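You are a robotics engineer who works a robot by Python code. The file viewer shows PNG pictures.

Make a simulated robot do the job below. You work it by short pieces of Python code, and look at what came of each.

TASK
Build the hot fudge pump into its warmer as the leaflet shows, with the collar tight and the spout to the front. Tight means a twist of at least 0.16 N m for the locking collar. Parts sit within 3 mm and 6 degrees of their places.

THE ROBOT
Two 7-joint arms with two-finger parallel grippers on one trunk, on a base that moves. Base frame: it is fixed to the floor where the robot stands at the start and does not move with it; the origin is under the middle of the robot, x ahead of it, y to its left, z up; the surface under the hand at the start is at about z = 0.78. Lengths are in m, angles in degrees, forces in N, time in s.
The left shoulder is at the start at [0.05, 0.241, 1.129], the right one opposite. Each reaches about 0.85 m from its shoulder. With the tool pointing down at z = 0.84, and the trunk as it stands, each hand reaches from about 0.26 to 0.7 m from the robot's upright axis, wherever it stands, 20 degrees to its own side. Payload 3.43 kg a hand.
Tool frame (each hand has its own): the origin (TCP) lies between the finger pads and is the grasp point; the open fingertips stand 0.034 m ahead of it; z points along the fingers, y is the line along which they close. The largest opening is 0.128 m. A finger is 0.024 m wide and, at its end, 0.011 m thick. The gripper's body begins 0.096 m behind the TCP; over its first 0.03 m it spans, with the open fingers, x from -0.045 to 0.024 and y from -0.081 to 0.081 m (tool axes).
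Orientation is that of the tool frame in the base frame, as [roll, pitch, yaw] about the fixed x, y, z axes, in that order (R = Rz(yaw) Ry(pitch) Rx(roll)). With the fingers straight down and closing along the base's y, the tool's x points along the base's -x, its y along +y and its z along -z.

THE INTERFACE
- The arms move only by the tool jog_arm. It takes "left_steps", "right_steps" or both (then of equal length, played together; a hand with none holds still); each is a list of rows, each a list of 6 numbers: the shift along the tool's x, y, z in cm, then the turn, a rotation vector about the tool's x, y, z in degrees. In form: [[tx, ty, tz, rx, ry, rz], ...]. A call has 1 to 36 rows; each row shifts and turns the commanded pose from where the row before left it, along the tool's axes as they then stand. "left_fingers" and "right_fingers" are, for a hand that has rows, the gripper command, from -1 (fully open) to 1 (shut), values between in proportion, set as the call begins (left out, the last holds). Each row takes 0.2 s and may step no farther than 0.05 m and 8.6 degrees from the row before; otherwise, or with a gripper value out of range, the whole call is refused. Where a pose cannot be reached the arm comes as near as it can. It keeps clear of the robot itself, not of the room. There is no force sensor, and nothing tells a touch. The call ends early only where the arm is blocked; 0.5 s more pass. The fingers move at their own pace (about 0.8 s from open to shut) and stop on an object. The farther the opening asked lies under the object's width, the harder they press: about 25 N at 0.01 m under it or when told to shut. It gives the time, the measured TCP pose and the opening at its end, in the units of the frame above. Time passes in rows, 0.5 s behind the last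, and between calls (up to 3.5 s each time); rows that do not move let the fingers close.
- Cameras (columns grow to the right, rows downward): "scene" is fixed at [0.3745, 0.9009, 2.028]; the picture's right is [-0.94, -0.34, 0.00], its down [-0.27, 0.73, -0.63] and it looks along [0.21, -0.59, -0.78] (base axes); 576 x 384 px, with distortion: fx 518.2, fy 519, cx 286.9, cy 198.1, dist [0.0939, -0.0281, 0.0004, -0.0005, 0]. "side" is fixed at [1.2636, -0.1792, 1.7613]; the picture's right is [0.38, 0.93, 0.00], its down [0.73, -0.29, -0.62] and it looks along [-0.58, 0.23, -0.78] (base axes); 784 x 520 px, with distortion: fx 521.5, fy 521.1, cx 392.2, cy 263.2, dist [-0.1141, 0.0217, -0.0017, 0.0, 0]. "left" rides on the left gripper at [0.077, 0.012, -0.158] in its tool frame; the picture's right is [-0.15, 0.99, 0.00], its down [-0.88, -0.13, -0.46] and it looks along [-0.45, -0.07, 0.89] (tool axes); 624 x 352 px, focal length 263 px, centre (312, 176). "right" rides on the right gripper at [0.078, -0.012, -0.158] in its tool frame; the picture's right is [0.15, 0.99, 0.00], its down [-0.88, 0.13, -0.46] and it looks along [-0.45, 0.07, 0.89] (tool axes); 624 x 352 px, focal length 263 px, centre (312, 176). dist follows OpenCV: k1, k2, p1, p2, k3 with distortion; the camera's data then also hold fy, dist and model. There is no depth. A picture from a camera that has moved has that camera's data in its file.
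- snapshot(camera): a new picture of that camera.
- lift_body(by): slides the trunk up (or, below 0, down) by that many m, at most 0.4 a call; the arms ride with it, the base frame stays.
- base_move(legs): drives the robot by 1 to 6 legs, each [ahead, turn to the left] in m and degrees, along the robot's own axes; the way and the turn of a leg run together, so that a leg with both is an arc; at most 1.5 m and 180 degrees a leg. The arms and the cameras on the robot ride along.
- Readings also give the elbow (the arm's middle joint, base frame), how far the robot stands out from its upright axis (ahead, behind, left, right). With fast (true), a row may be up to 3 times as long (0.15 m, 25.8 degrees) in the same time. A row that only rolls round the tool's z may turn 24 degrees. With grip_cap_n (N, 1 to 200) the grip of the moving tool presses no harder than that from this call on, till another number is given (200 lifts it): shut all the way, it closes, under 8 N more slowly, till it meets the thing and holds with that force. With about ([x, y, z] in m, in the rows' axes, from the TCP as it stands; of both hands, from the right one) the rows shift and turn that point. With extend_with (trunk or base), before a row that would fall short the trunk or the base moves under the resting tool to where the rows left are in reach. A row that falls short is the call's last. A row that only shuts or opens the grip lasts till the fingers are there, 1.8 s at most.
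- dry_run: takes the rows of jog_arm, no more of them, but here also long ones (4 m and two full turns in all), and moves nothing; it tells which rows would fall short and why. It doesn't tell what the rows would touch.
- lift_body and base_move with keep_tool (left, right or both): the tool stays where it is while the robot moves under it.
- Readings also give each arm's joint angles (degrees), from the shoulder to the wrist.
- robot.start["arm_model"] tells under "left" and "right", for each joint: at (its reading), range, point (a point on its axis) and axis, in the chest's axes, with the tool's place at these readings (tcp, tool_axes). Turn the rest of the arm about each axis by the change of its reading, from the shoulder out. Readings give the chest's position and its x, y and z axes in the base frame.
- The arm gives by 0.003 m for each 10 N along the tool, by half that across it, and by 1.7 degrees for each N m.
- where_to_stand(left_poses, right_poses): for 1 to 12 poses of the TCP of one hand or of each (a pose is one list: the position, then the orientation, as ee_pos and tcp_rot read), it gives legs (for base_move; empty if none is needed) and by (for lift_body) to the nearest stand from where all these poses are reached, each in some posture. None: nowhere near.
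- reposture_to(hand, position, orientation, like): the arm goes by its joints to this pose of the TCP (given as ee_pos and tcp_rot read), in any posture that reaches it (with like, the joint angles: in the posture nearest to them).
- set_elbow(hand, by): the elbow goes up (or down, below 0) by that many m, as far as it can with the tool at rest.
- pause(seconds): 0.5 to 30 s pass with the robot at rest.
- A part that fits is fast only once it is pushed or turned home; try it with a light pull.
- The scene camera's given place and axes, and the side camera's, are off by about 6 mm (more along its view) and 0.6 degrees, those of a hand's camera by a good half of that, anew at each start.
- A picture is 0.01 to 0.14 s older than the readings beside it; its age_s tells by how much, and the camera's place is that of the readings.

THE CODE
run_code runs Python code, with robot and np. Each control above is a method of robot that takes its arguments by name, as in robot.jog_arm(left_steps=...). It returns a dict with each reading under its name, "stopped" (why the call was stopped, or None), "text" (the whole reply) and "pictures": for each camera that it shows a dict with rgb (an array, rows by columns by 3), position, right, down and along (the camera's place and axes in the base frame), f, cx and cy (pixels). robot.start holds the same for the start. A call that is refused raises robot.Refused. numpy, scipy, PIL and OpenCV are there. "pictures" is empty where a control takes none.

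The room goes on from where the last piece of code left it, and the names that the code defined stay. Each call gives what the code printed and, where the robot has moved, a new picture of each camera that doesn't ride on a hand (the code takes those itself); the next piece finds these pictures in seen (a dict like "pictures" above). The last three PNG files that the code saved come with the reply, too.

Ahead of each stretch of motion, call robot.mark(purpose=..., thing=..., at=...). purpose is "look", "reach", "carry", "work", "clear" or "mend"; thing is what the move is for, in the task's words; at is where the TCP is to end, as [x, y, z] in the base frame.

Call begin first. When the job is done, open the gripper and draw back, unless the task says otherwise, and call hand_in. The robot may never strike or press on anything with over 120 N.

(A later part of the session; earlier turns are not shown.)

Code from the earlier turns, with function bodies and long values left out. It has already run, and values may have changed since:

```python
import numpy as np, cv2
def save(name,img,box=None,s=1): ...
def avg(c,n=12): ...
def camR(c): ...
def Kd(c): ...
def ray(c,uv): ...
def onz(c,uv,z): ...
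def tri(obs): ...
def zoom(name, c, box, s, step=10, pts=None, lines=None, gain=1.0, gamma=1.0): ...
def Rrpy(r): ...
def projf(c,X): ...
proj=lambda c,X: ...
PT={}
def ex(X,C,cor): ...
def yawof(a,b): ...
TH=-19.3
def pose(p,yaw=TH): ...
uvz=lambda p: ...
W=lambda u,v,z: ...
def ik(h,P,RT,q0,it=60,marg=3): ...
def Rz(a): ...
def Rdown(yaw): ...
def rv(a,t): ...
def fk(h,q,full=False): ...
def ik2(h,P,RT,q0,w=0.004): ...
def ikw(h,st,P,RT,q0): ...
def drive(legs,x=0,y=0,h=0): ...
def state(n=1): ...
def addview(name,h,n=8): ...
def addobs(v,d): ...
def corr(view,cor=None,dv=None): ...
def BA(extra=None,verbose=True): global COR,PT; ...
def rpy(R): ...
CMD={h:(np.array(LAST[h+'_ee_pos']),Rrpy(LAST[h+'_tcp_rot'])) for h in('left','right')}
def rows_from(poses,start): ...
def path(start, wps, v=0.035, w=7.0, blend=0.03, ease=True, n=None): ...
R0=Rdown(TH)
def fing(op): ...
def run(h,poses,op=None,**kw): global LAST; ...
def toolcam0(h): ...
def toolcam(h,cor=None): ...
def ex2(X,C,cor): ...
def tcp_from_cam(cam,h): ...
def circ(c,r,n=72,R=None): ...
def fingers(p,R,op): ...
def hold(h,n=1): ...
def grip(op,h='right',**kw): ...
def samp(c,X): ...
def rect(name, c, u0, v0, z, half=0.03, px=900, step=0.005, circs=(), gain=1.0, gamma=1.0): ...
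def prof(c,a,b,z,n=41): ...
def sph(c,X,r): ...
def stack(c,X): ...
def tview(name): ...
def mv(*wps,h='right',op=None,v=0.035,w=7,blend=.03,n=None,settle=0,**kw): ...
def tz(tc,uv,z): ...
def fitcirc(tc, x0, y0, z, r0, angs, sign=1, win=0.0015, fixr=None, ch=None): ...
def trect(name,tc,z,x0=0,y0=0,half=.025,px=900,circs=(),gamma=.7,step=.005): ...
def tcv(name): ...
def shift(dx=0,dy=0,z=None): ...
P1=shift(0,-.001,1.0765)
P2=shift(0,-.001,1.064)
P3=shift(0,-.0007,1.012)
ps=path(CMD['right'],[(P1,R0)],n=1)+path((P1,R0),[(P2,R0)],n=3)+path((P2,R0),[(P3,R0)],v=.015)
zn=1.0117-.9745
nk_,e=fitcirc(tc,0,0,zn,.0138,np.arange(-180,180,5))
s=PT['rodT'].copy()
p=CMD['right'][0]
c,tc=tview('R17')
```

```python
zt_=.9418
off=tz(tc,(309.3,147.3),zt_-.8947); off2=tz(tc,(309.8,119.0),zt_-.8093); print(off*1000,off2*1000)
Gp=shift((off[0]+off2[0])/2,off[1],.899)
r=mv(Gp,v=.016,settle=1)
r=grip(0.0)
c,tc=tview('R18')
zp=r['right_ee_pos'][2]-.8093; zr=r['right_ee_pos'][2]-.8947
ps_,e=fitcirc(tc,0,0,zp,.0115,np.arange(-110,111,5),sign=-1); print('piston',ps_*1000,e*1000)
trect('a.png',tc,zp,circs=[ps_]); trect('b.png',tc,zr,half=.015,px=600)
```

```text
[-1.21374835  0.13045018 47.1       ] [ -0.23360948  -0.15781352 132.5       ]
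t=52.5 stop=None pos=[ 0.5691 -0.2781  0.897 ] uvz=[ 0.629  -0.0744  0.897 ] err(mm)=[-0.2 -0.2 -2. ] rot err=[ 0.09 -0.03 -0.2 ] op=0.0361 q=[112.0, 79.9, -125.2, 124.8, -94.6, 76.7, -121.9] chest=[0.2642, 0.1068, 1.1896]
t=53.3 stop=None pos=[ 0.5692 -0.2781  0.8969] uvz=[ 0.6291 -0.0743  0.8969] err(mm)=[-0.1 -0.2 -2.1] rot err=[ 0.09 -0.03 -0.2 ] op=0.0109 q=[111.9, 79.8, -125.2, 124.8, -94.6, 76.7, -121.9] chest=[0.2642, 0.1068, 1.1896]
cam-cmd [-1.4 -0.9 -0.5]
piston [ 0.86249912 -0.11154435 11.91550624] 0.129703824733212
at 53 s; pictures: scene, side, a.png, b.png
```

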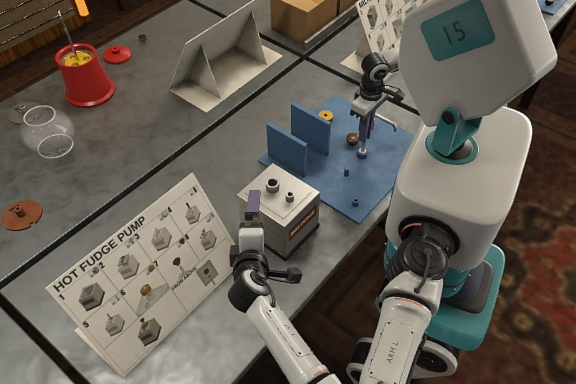

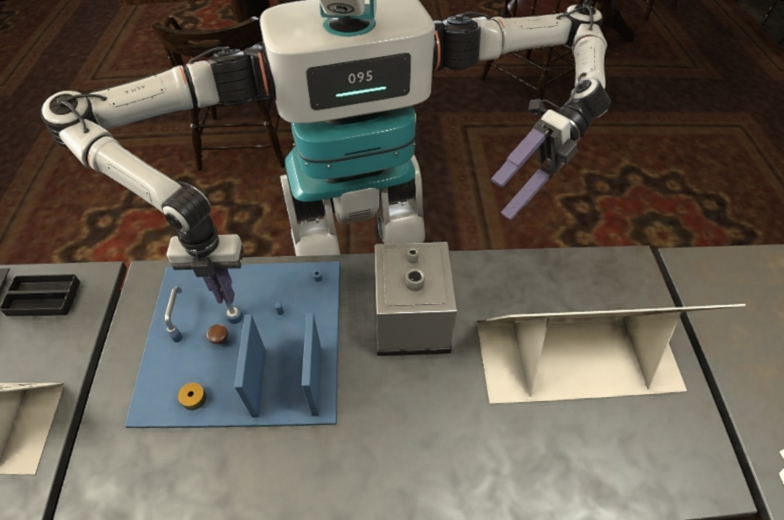

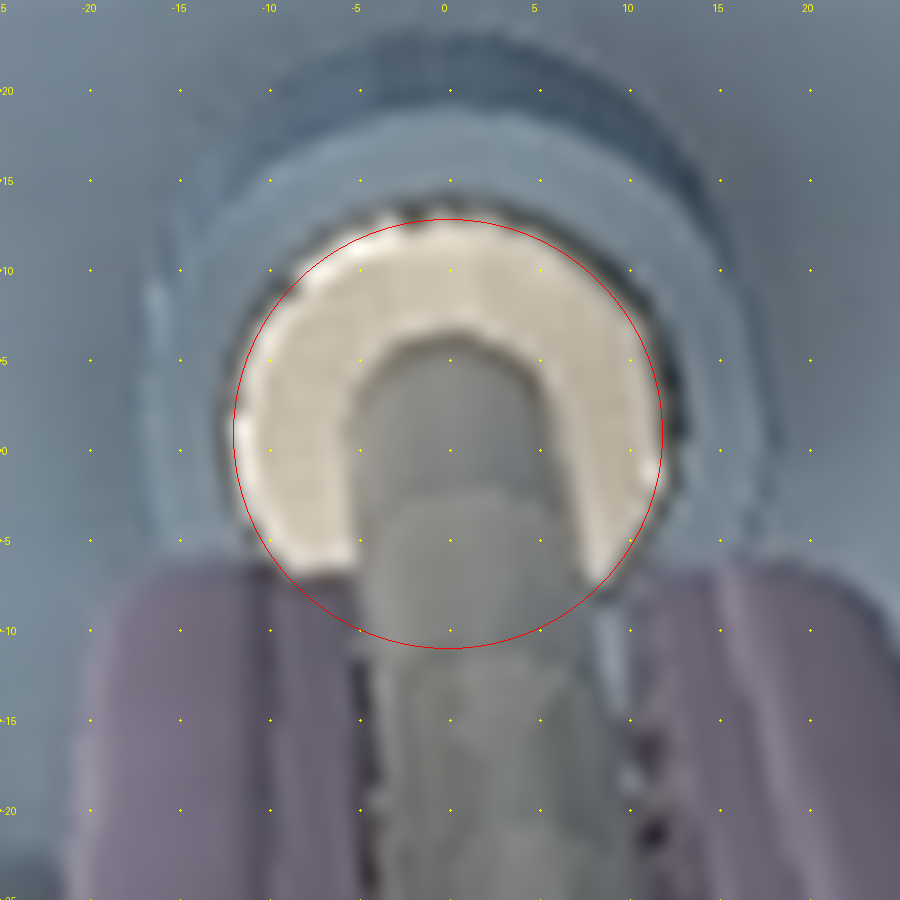

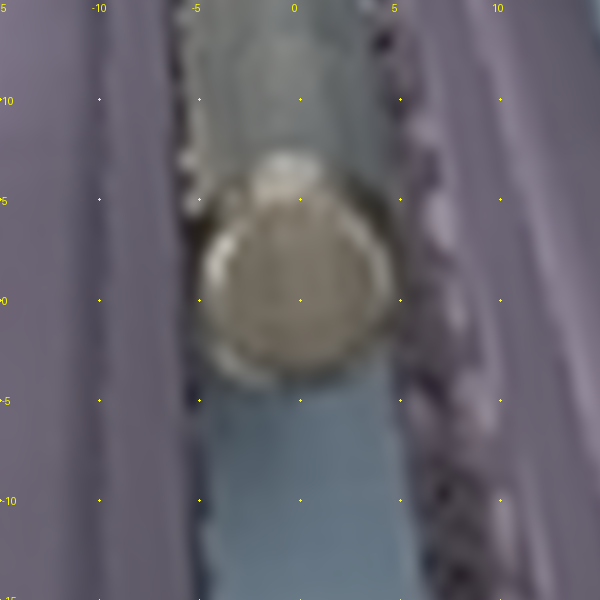

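```python
NKc=W(.669+.0008,.3157,.9745)
robot.mark(purpose='carry',thing='plunger',at=[float(NKc[0]),float(NKc[1]),1.036])
p=CMD['right'][0]
r=mv([p[0],p[1],1.0],W(.64,.12,1.12),[NKc[0],NKc[1],1.12],[NKc[0],NKc[1],1.091],v=.033,blend=.03,settle=2)
c,tc=tview('R19')
zn=r['right_ee_pos'][2]-.9745
nk_,e=fitcirc(tc,0,0,zn,.0138,np.arange(-60,61,5),fixr=.0138); print('bore',nk_*1000,e*1000)
sk_,e=fitcirc(tc,.06,0,zn+.001,.0073,np.arange(-100,80,5)); print('sock',sk_*1000,e*1000)
trect('a.png',tc,zn,circs=[nk_])
c=addview('L19','left'); zoom('b.png',c,(230,20,350,120),10,gamma=.8)
```

```text
t=57.6 stop=None pos=[0.7357 0.0771 1.0879] uvz=[0.6689 0.3159 1.0879] err(mm)=[-0.9  0.2 -3.1] rot err=[ 0.09 -0.03 -0.2 ] op=0.0109 q=[115.9, 4.9, -102.0, 73.1, -62.6, 88.9, -101.1] chest=[0.2642, 0.1068, 1.1895]
cam-cmd [-0.3  1.9 -2.2]
bore [ 5.60538103e-03 -8.63499302e-01  1.38000000e+01] 0.06202658841144848
sock [60.7549557  -0.96595888  7.00476674] 0.0856053852154571
at 58 s; pictures: scene, side, a.png, b.png
```

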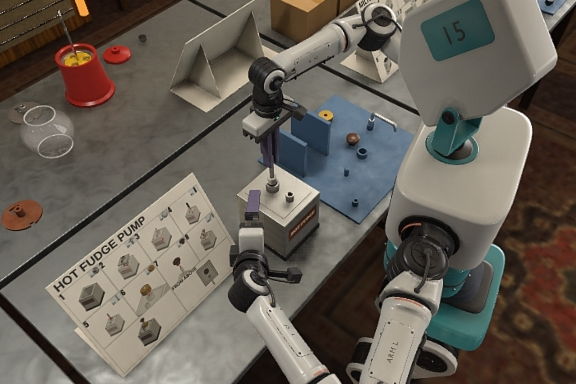

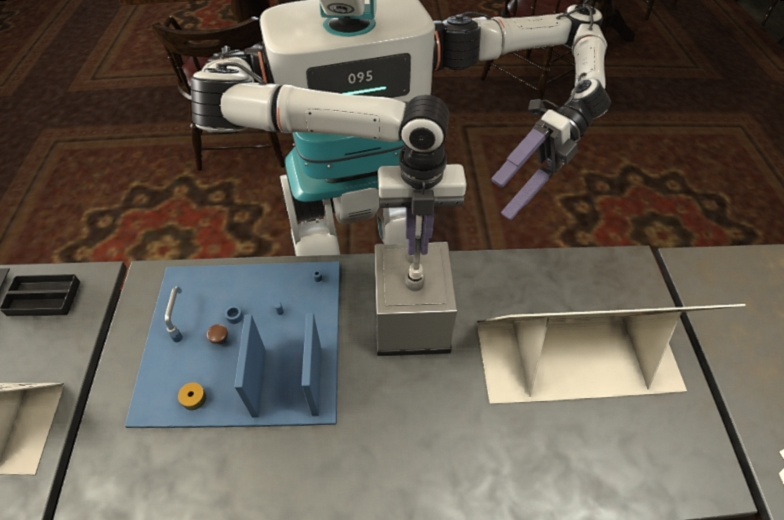

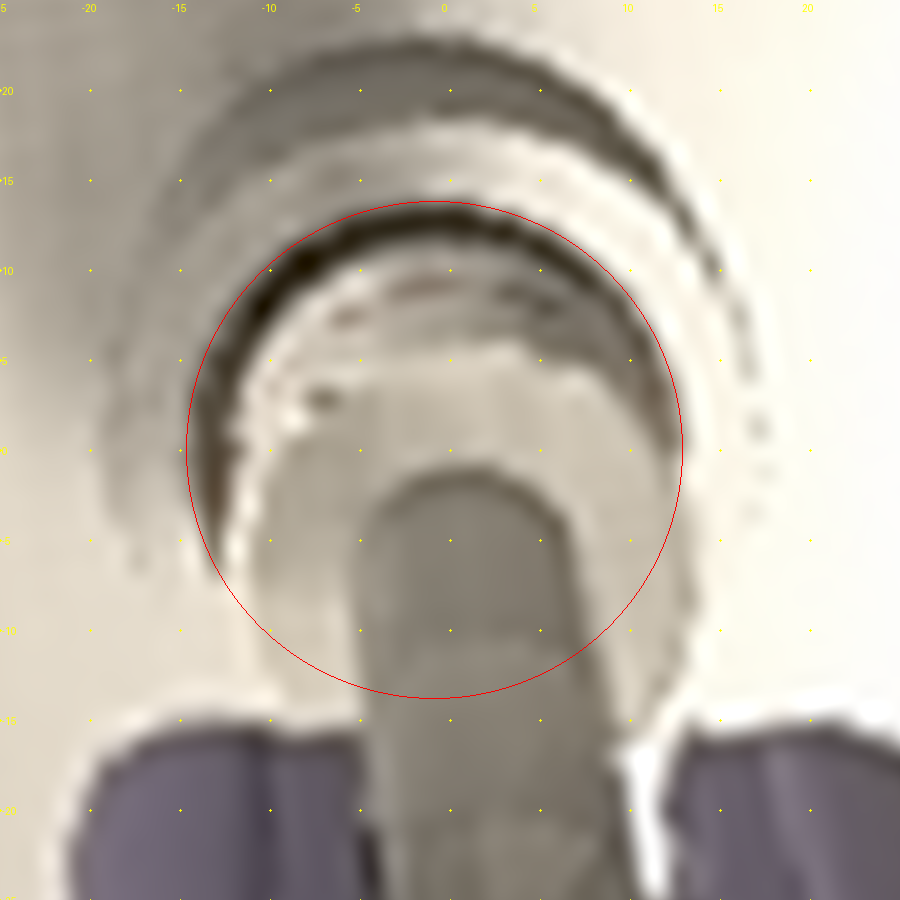

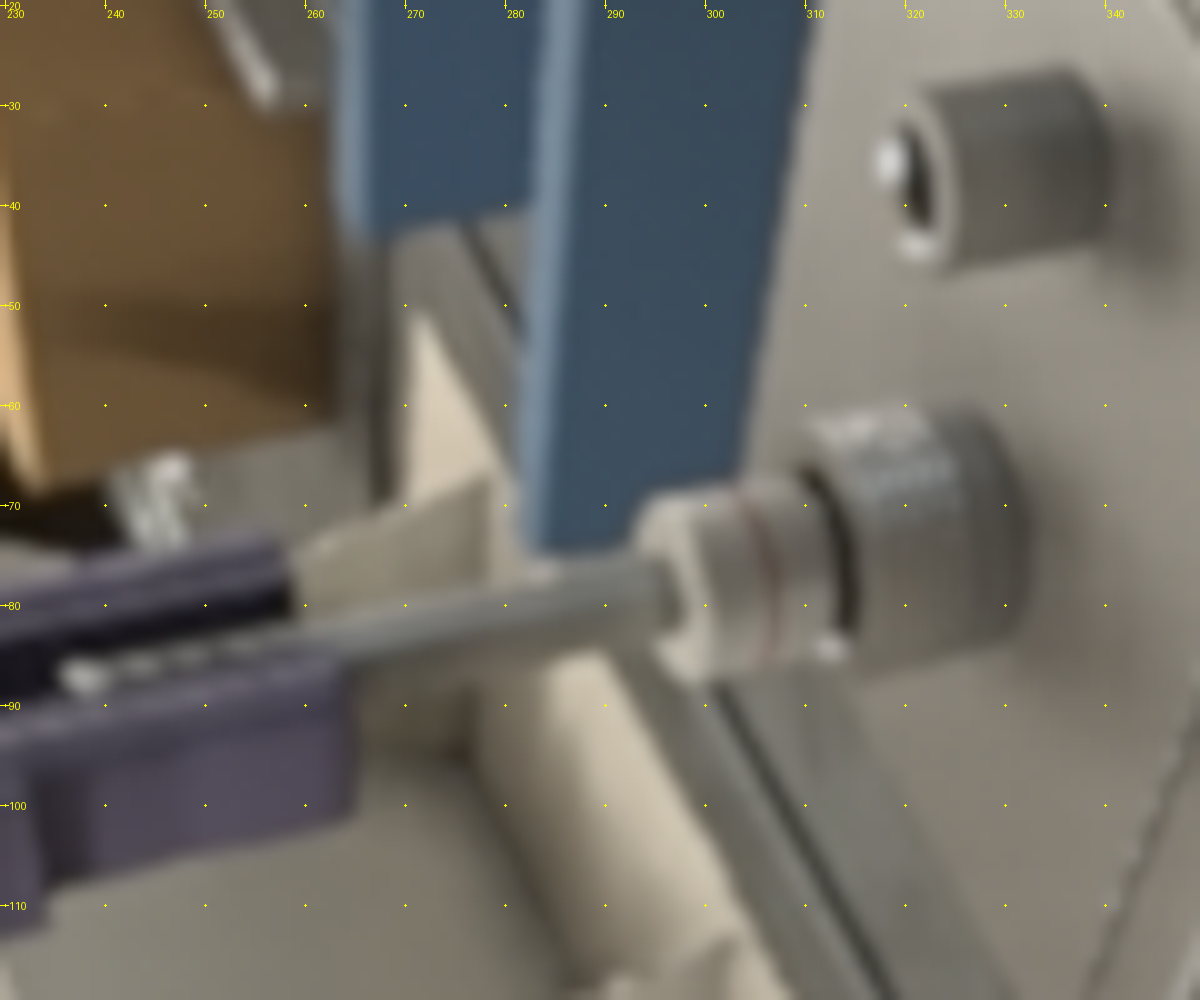

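```python
P1=shift(-.0007,-.0007,1.0905); P2=shift(-.0007,-.0007,1.075)
r=run('right',path(CMD['right'],[(P1,R0)],n=1)+path((P1,R0),[(P2,R0)],n=4))
c,tc=tview('R20')
zn=r['right_ee_pos'][2]-.9745
nk_,e=fitcirc(tc,0,0,zn,.0138,np.arange(-60,61,5),fixr=.0138); print('bore',nk_*1000,e*1000)
trect('a.png',tc,zp,circs=[ps_],px=700)
c=addview('L20','left'); zoom('b.png',c,(230,20,350,120),8,gamma=.8)
```

```text
t=58.9 stop=None pos=[0.737  0.0757 1.0724] uvz=[0.6706 0.315  1.0724] err(mm)=[ 0.1  0.  -2.6] rot err=[ 0.19 -0.07 -0.1 ] op=0.0109 q=[114.5, 5.7, -102.7, 74.9, -63.7, 87.1, -100.4] chest=[0.2643, 0.1069, 1.1895]
cam-cmd [-0.9 -0.9 -2.8]
bore [ 0.49785888  0.50580839 13.8       ] 0.06989278724231149
at 59 s; pictures: scene, side, a.png, b.png
```

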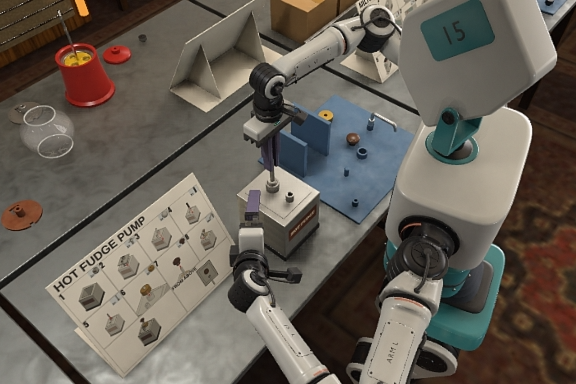

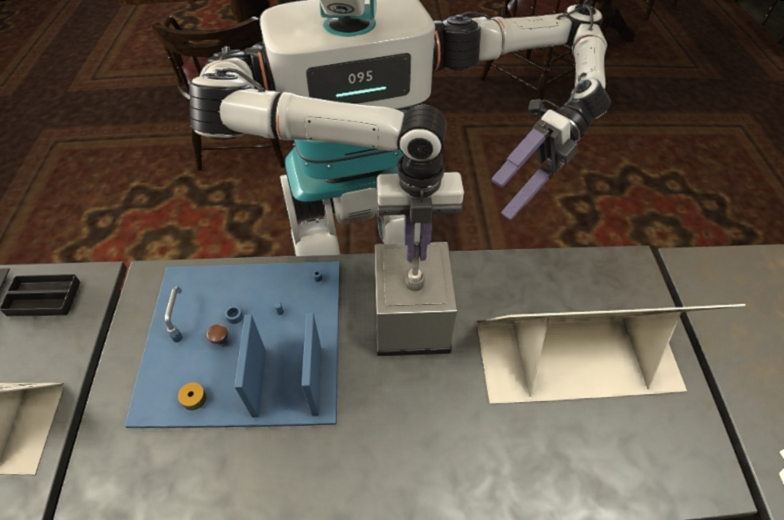

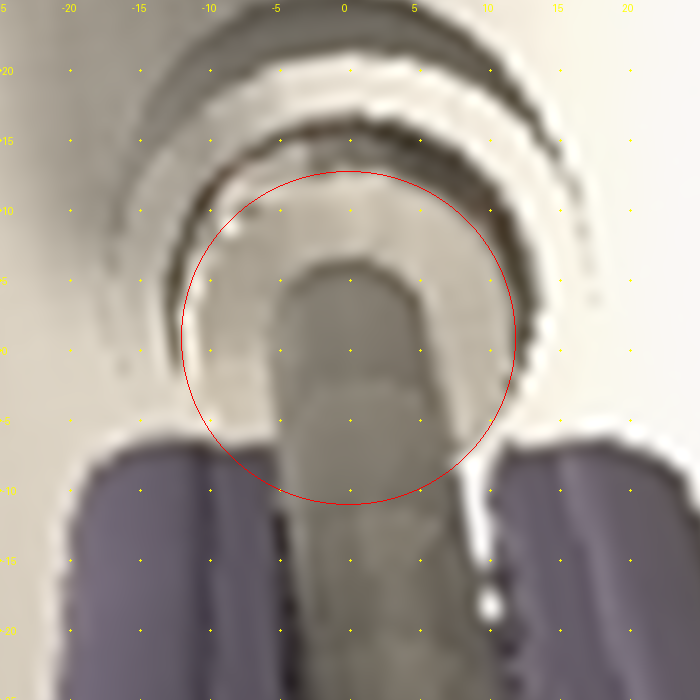

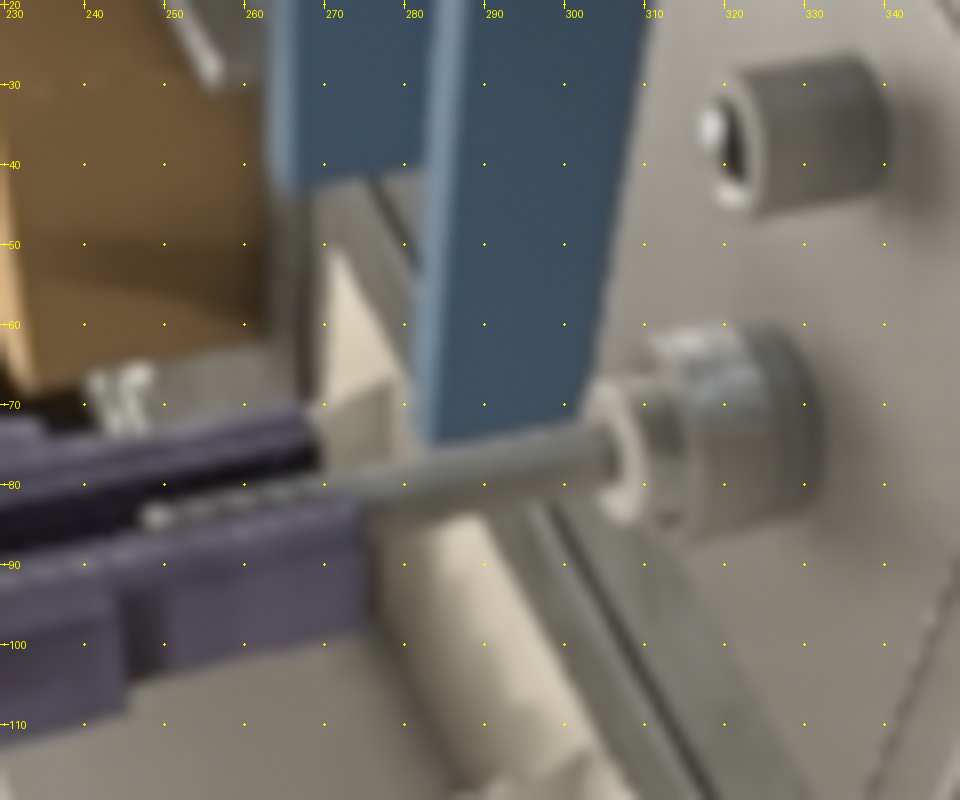

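```python
r=mv(shift(-.0002,.0004,1.0365),v=.011)
c=addview('L21','left'); zoom('a.png',c,(250,20,350,120),8,gamma=.8)
c,tc=tview('R21'); trect('b.png',tc,zr,half=.03,px=700)
```

```text
t=60.4 stop=None pos=[0.7376 0.0763 1.038 ] uvz=[0.6709 0.3158 1.038 ] err(mm)=[0.2 0.4 1.5] rot err=[ 0.09 -0.03 -0.2 ] op=0.0109 q=[111.4, 5.7, -104.3, 76.8, -66.3, 83.8, -99.1] chest=[0.2637, 0.1069, 1.1897]
cam-cmd [-1.1 -1.2  1.4]
at 60 s; pictures: scene, side, a.png, b.png
```

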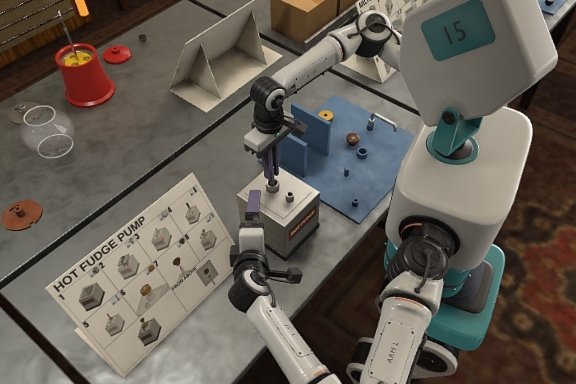

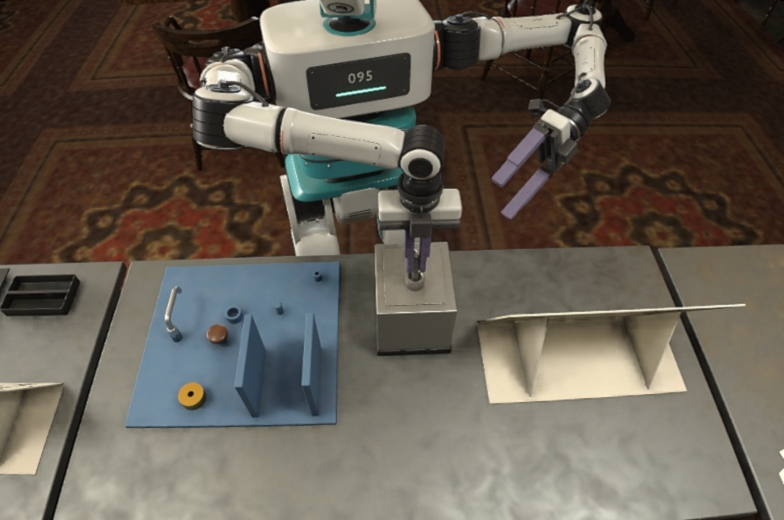

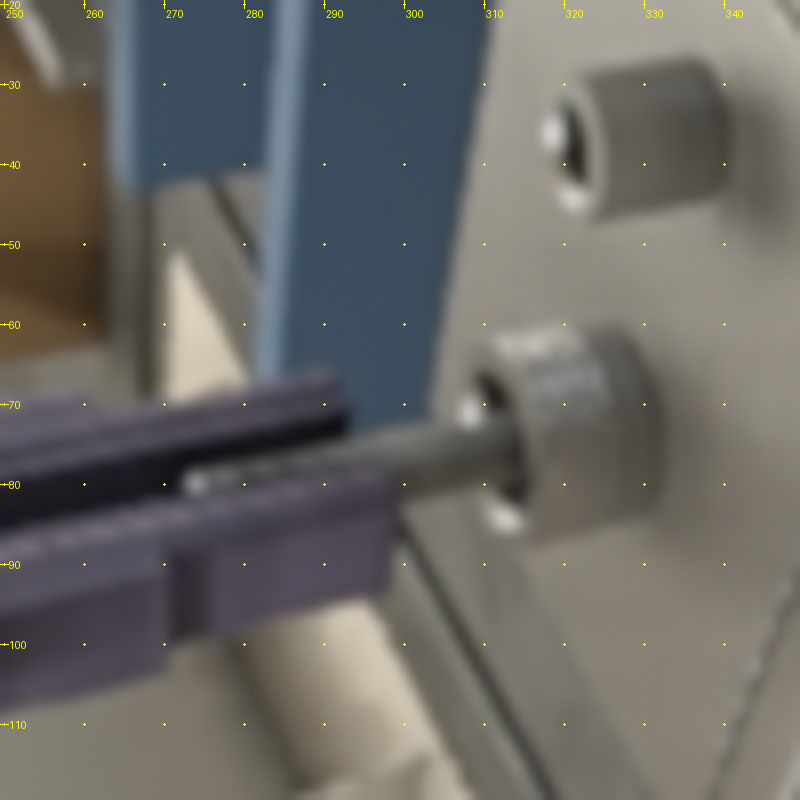

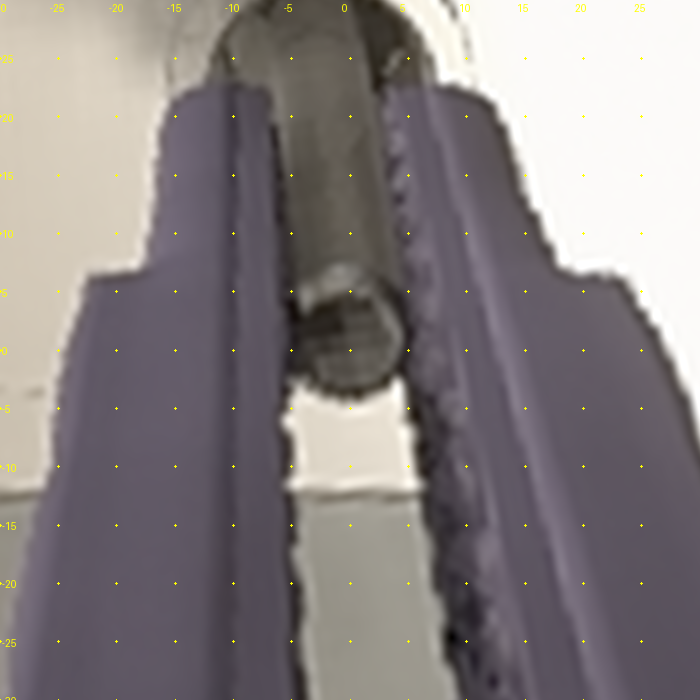

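```python
robot.mark(purpose='clear',thing='plunger',at=[float(NKc[0]),float(NKc[1]),1.085])
r=grip(0.07)
c=addview('L22','left'); zoom('a.png',c,(250,20,350,120),8,gamma=.8)
c,tc=tview('R22'); zoom('b.png',tc,(270,50,350,190),8,gamma=.7)
```

```text
t=61.4 stop=None pos=[0.7361 0.076  1.0357] uvz=[0.6696 0.315  1.0357] err(mm)=[-1.1 -0.4 -0.8] rot err=[ 0.03  0.09 -0.2 ] op=0.0703 q=[111.3, 5.7, -104.5, 76.8, -66.4, 83.7, -99.1] chest=[0.2643, 0.1068, 1.1895]
cam-cmd [-0.8 -0.4 -0.3]
at 61 s; pictures: scene, side, a.png, b.png
```

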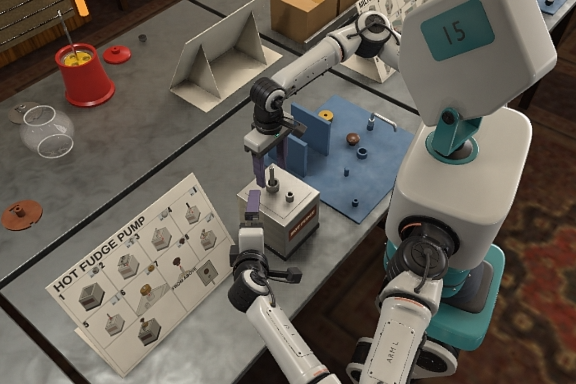

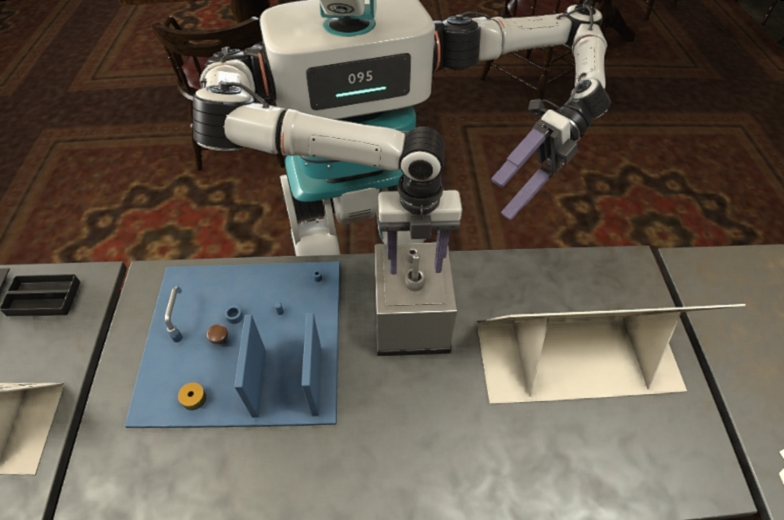

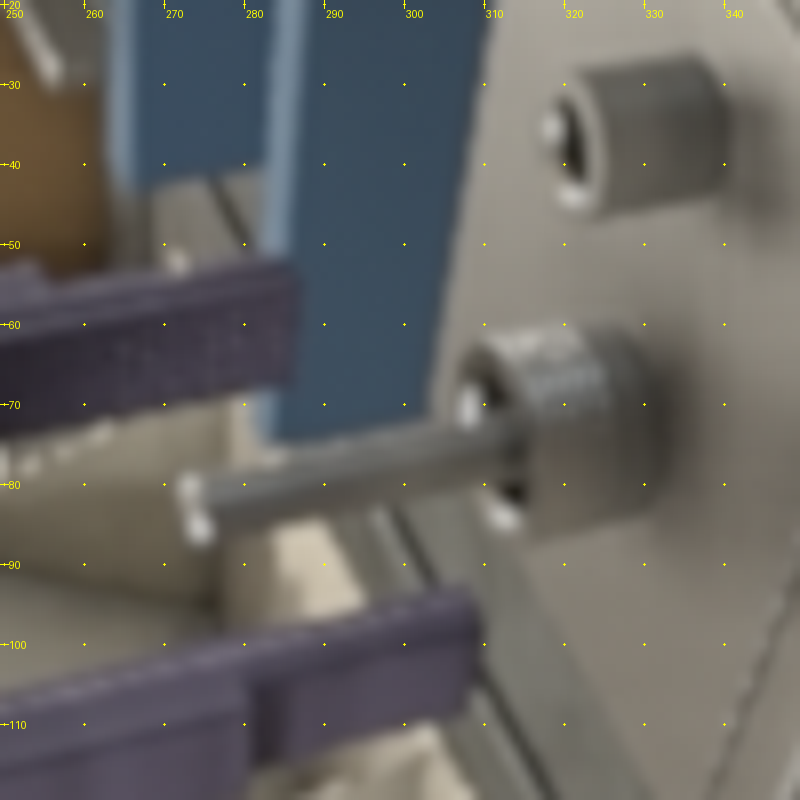

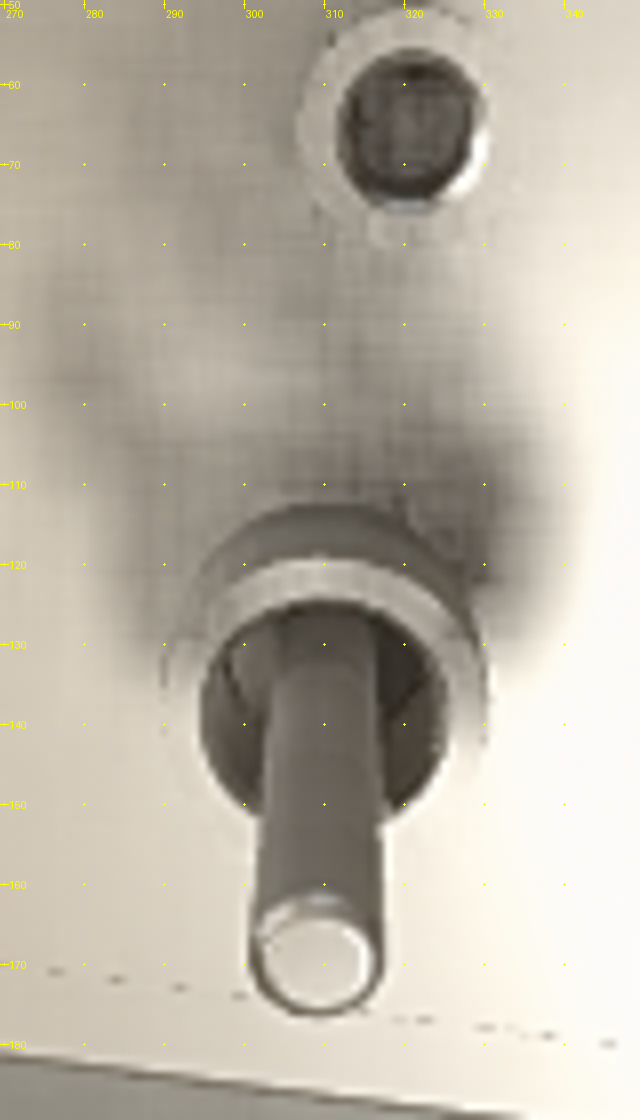

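```python
zn=1.036-.9745
nk_,e=fitcirc(tc,0,0,zn,.0138,np.r_[np.arange(-140,141,5)]); print('bore',nk_*1000,e*1000)
trect('c.png',tc,-.0005,half=.015,px=500)
s=PT['collarT'].copy()
p=CMD['right'][0]
wps=[(np.array(a),R0) for a in([p[0],p[1],1.10],W(.79,-.10,1.04),[s[0],s[1],.96],[s[0],s[1],.86])]
ps=path(CMD['right'],wps,blend=.025); ps+=ps[-1:]
t=robot.dry_run(right_steps=rows_from(ps,CMD['right']))['text']; print(t,len(ps))
if 'every row' in t:
    robot.mark(purpose='reach',thing='locking collar',at=[float(s[0]),float(s[1]),float(s[2]+.016)])
    r=run('right',ps)
    c,tc=tview('R23')
    zc=r['right_ee_pos'][2]-s[2]
    trect('a.png',tc,zc,half=.04)
    zoom('b.png',c,(0,0,624,352),2,step=0,pts=proj(c,list(PT.values())))
```

```text
bore [ 0.5878846   0.42313735 13.87844105] 0.08193642803582789
every row is in reach 23
t=66.2 stop=None pos=[ 0.7304 -0.3973  0.8595] uvz=[ 0.8207 -0.1336  0.8595] err(mm)=[ 0.5 -1.6 -0.5] rot err=[-0.   0.  -0.2] op=0.0703 q=[95.3, 57.3, -116.8, 71.5, -79.7, 69.8, -154.5] chest=[0.2637, 0.1074, 1.1886]
cam-cmd [-1.2 -0.1 -0.6]
at 66 s; pictures: scene, side, c.png, a.png, b.png
```

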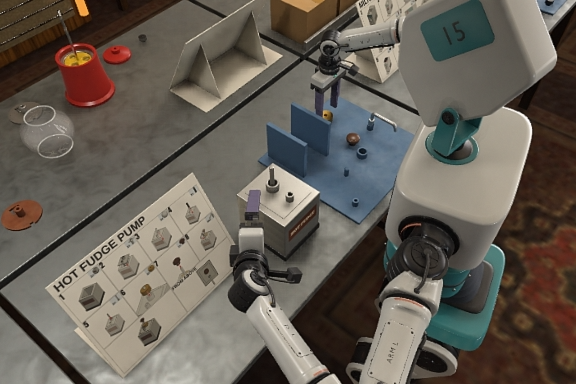

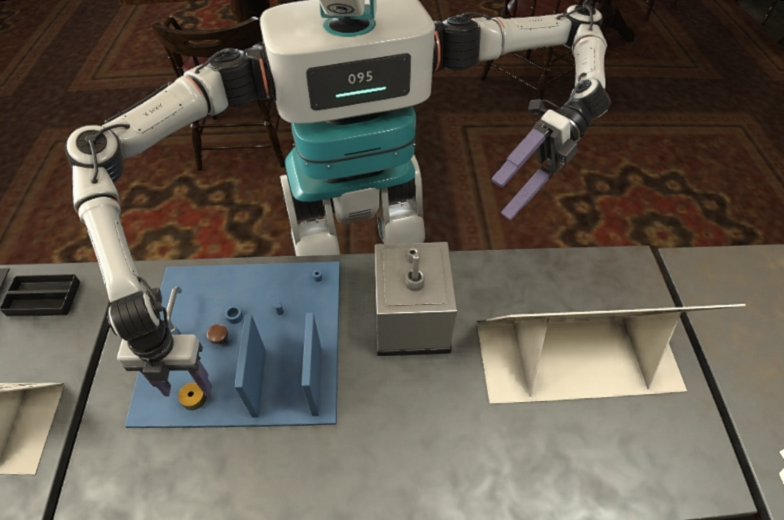

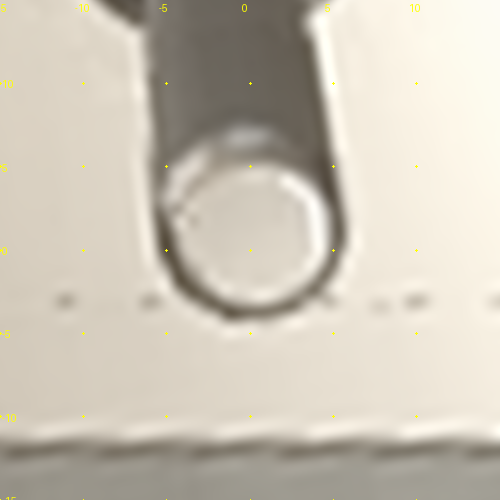

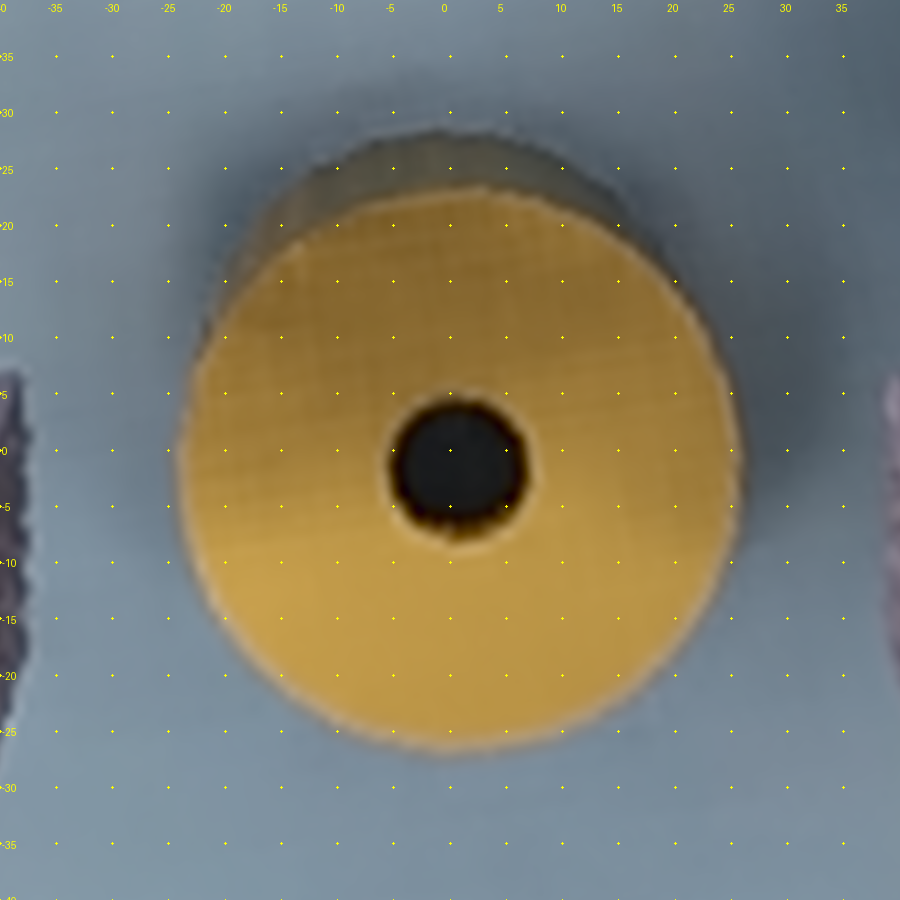

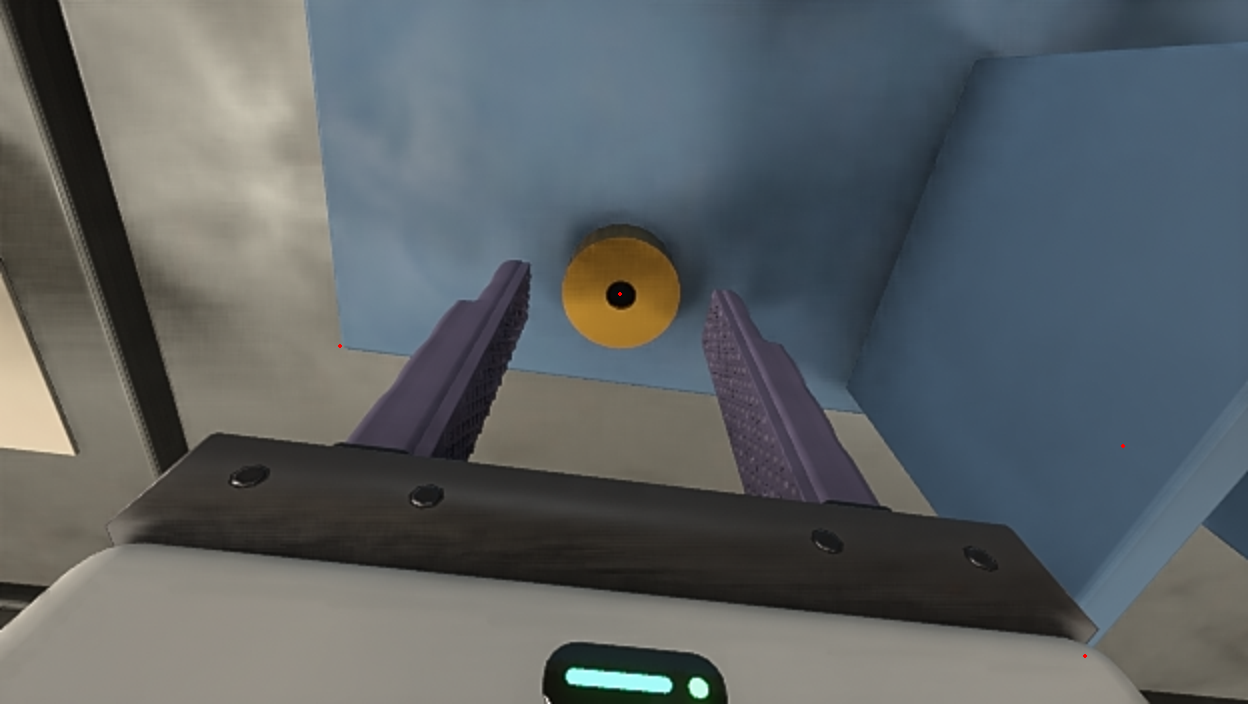

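```python
co,e=fitcirc(tc,-.0018,.0009,zc,.025,np.arange(-180,180,5),sign=-1,ch=[1,0,-1]); print(co*1000,e*1000)
r=mv(shift(co[0],co[1],.8275),v=.015,settle=1)
c,tc=tview('R24a'); zc=r['right_ee_pos'][2]-s[2]
co,e=fitcirc(tc,0,0,zc,.025,np.arange(-180,180,5),sign=-1,ch=[1,0,-1]); print(co*1000,e*1000)
r=grip(0.0)
c,tc=tview('R24'); zc=r['right_ee_pos'][2]-s[2]
co,e=fitcirc(tc,0,0,zc,.025,np.arange(-180,180,5),sign=-1,ch=[1,0,-1]); print(co*1000,e*1000,zc)
ho,e=fitcirc(tc,0,0,zc,.0063,np.arange(-180,180,5),sign=1); print(ho*1000,e*1000)
trect('a.png',tc,zc,half=.04,circs=[co,ho])
```

```text
[-1.67532107  0.82216149 24.89708347] 0.0017358871651850123
t=67.3 stop=None pos=[ 0.7318 -0.3943  0.8263] uvz=[ 0.821  -0.1303  0.8263] err(mm)=[-0.8  0.8 -1.2] rot err=[ 0.03  0.09 -0.2 ] op=0.0703 q=[90.6, 55.1, -116.6, 68.2, -79.3, 66.1, -155.5] chest=[0.2637, 0.1073, 1.1886]
cam-cmd [-0.6  0.4 -1.4]
[ 0.96542648 -0.79305237 24.87899197] 0.07491444579277019
t=68.6 stop=None pos=[ 0.7315 -0.3945  0.8265] uvz=[ 0.8208 -0.1306  0.8265] err(mm)=[-1.   0.5 -1. ] rot err=[-0.   0.  -0.2] op=0.0495 q=[90.6, 55.2, -116.5, 68.3, -79.4, 66.1, -155.5] chest=[0.2637, 0.1073, 1.1886]
cam-cmd [-0.8  0.1 -1.3]
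[ 0.9757875  -0.15978195 24.87950656] 0.07504305328487543 0.01577241529414186
[ 0.90093327 -0.17699335  6.35189419] 0.08047490132303281
at 69 s; pictures: scene, side, a.png
```

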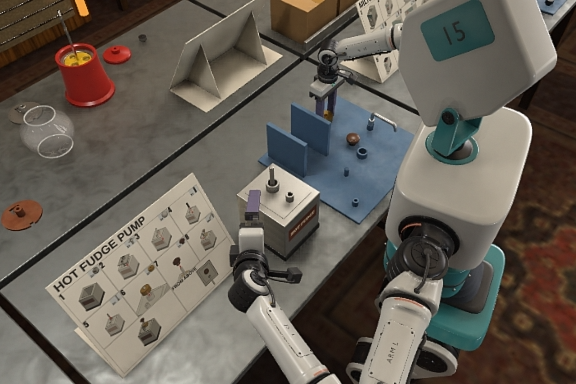

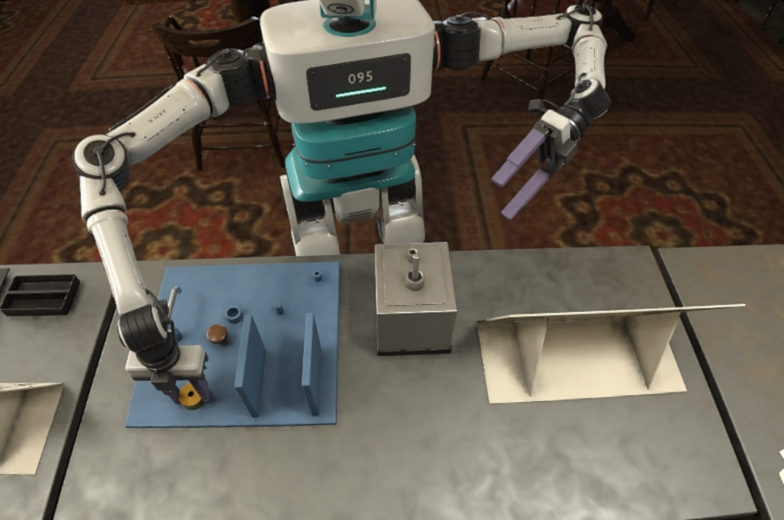

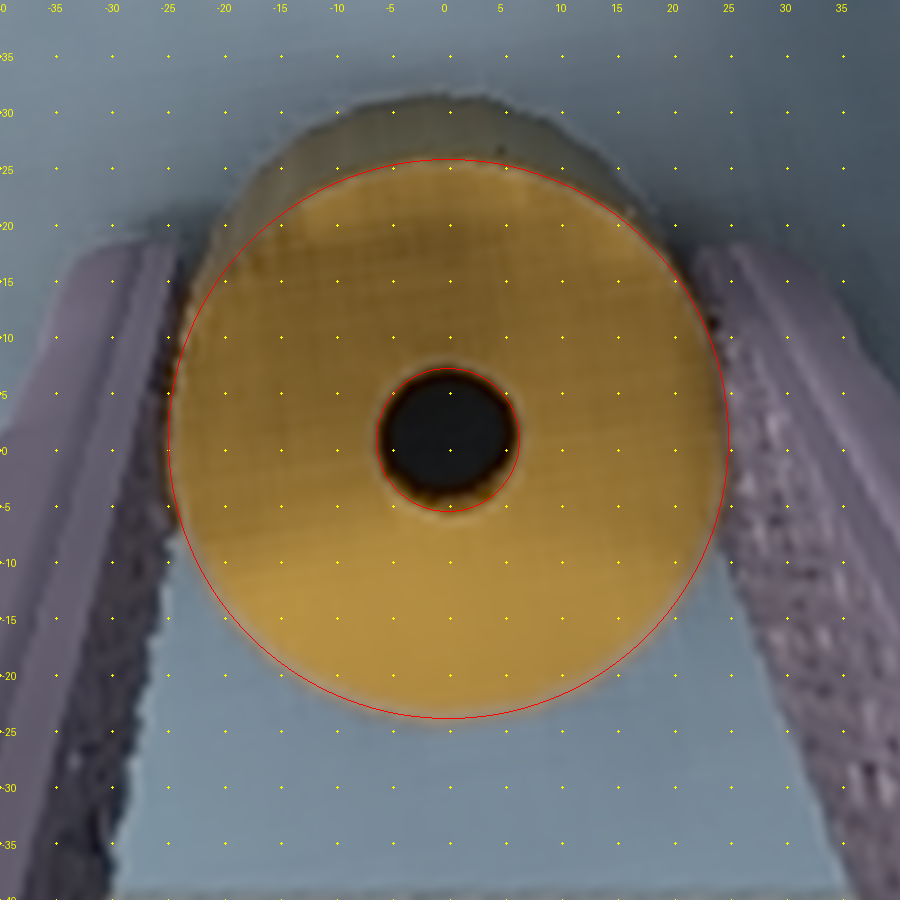

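```python
CO=np.array([.0007,-.0001,0])
NKw=W(.6692,.3157,.9745)
def over(yaw,z,off=CO,base=None):
    R=Rdown(yaw); P=(NKw if base is None else base)-R@off; P[2]=z; return (P,R)
Y0=TH+55
p=CMD['right'][0]
wps=[(np.array([p[0],p[1],.99]),R0),(W(.76,.06,1.105),Rdown(TH+25)),over(Y0,1.11),over(Y0,1.084)]
ps=path(CMD['right'],wps,v=.034,blend=.03); ps+=ps[-1:]*2
test=[ps[8],ps[14],ps[-1],over(Y0,1.0)]+[over(Y0-a,.995) for a in range(40,341,20)]
print(robot.dry_run(right_steps=rows_from(test,CMD['right']))['text'])
t=robot.dry_run(right_steps=rows_from(ps,CMD['right']))['text']; print(t,len(ps))
if 'every row' in t:
    robot.mark(purpose='carry',thing='locking collar',at=[float(NKw[0]),float(NKw[1]),1.005])
    r=run('right',ps)
    c,tc=tview('R25')
    zn=r['right_ee_pos'][2]-.9745
    trect('a.png',tc,zn,x0=.02,y0=-.02,half=.05)
    c=addview('L25','left'); zoom('b.png',c,(220,20,350,130),9,gamma=.8)
```

```text
every row is in reach
every row is in reach 24
t=73.5 stop=None pos=[0.7343 0.0766 1.0825] uvz=[0.6677 0.315  1.0825] err(mm)=[-1.8 -1.3 -1.5] rot err=[-0.16 -0.12 -0.2 ] op=0.0495 q=[113.4, 5.5, -99.1, 73.7, -66.0, 90.5, -154.7] chest=[0.2638, 0.1073, 1.189]
cam-cmd [-0.7  0.5 -0.9]
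at 74 s; pictures: scene, side, a.png, b.png
```

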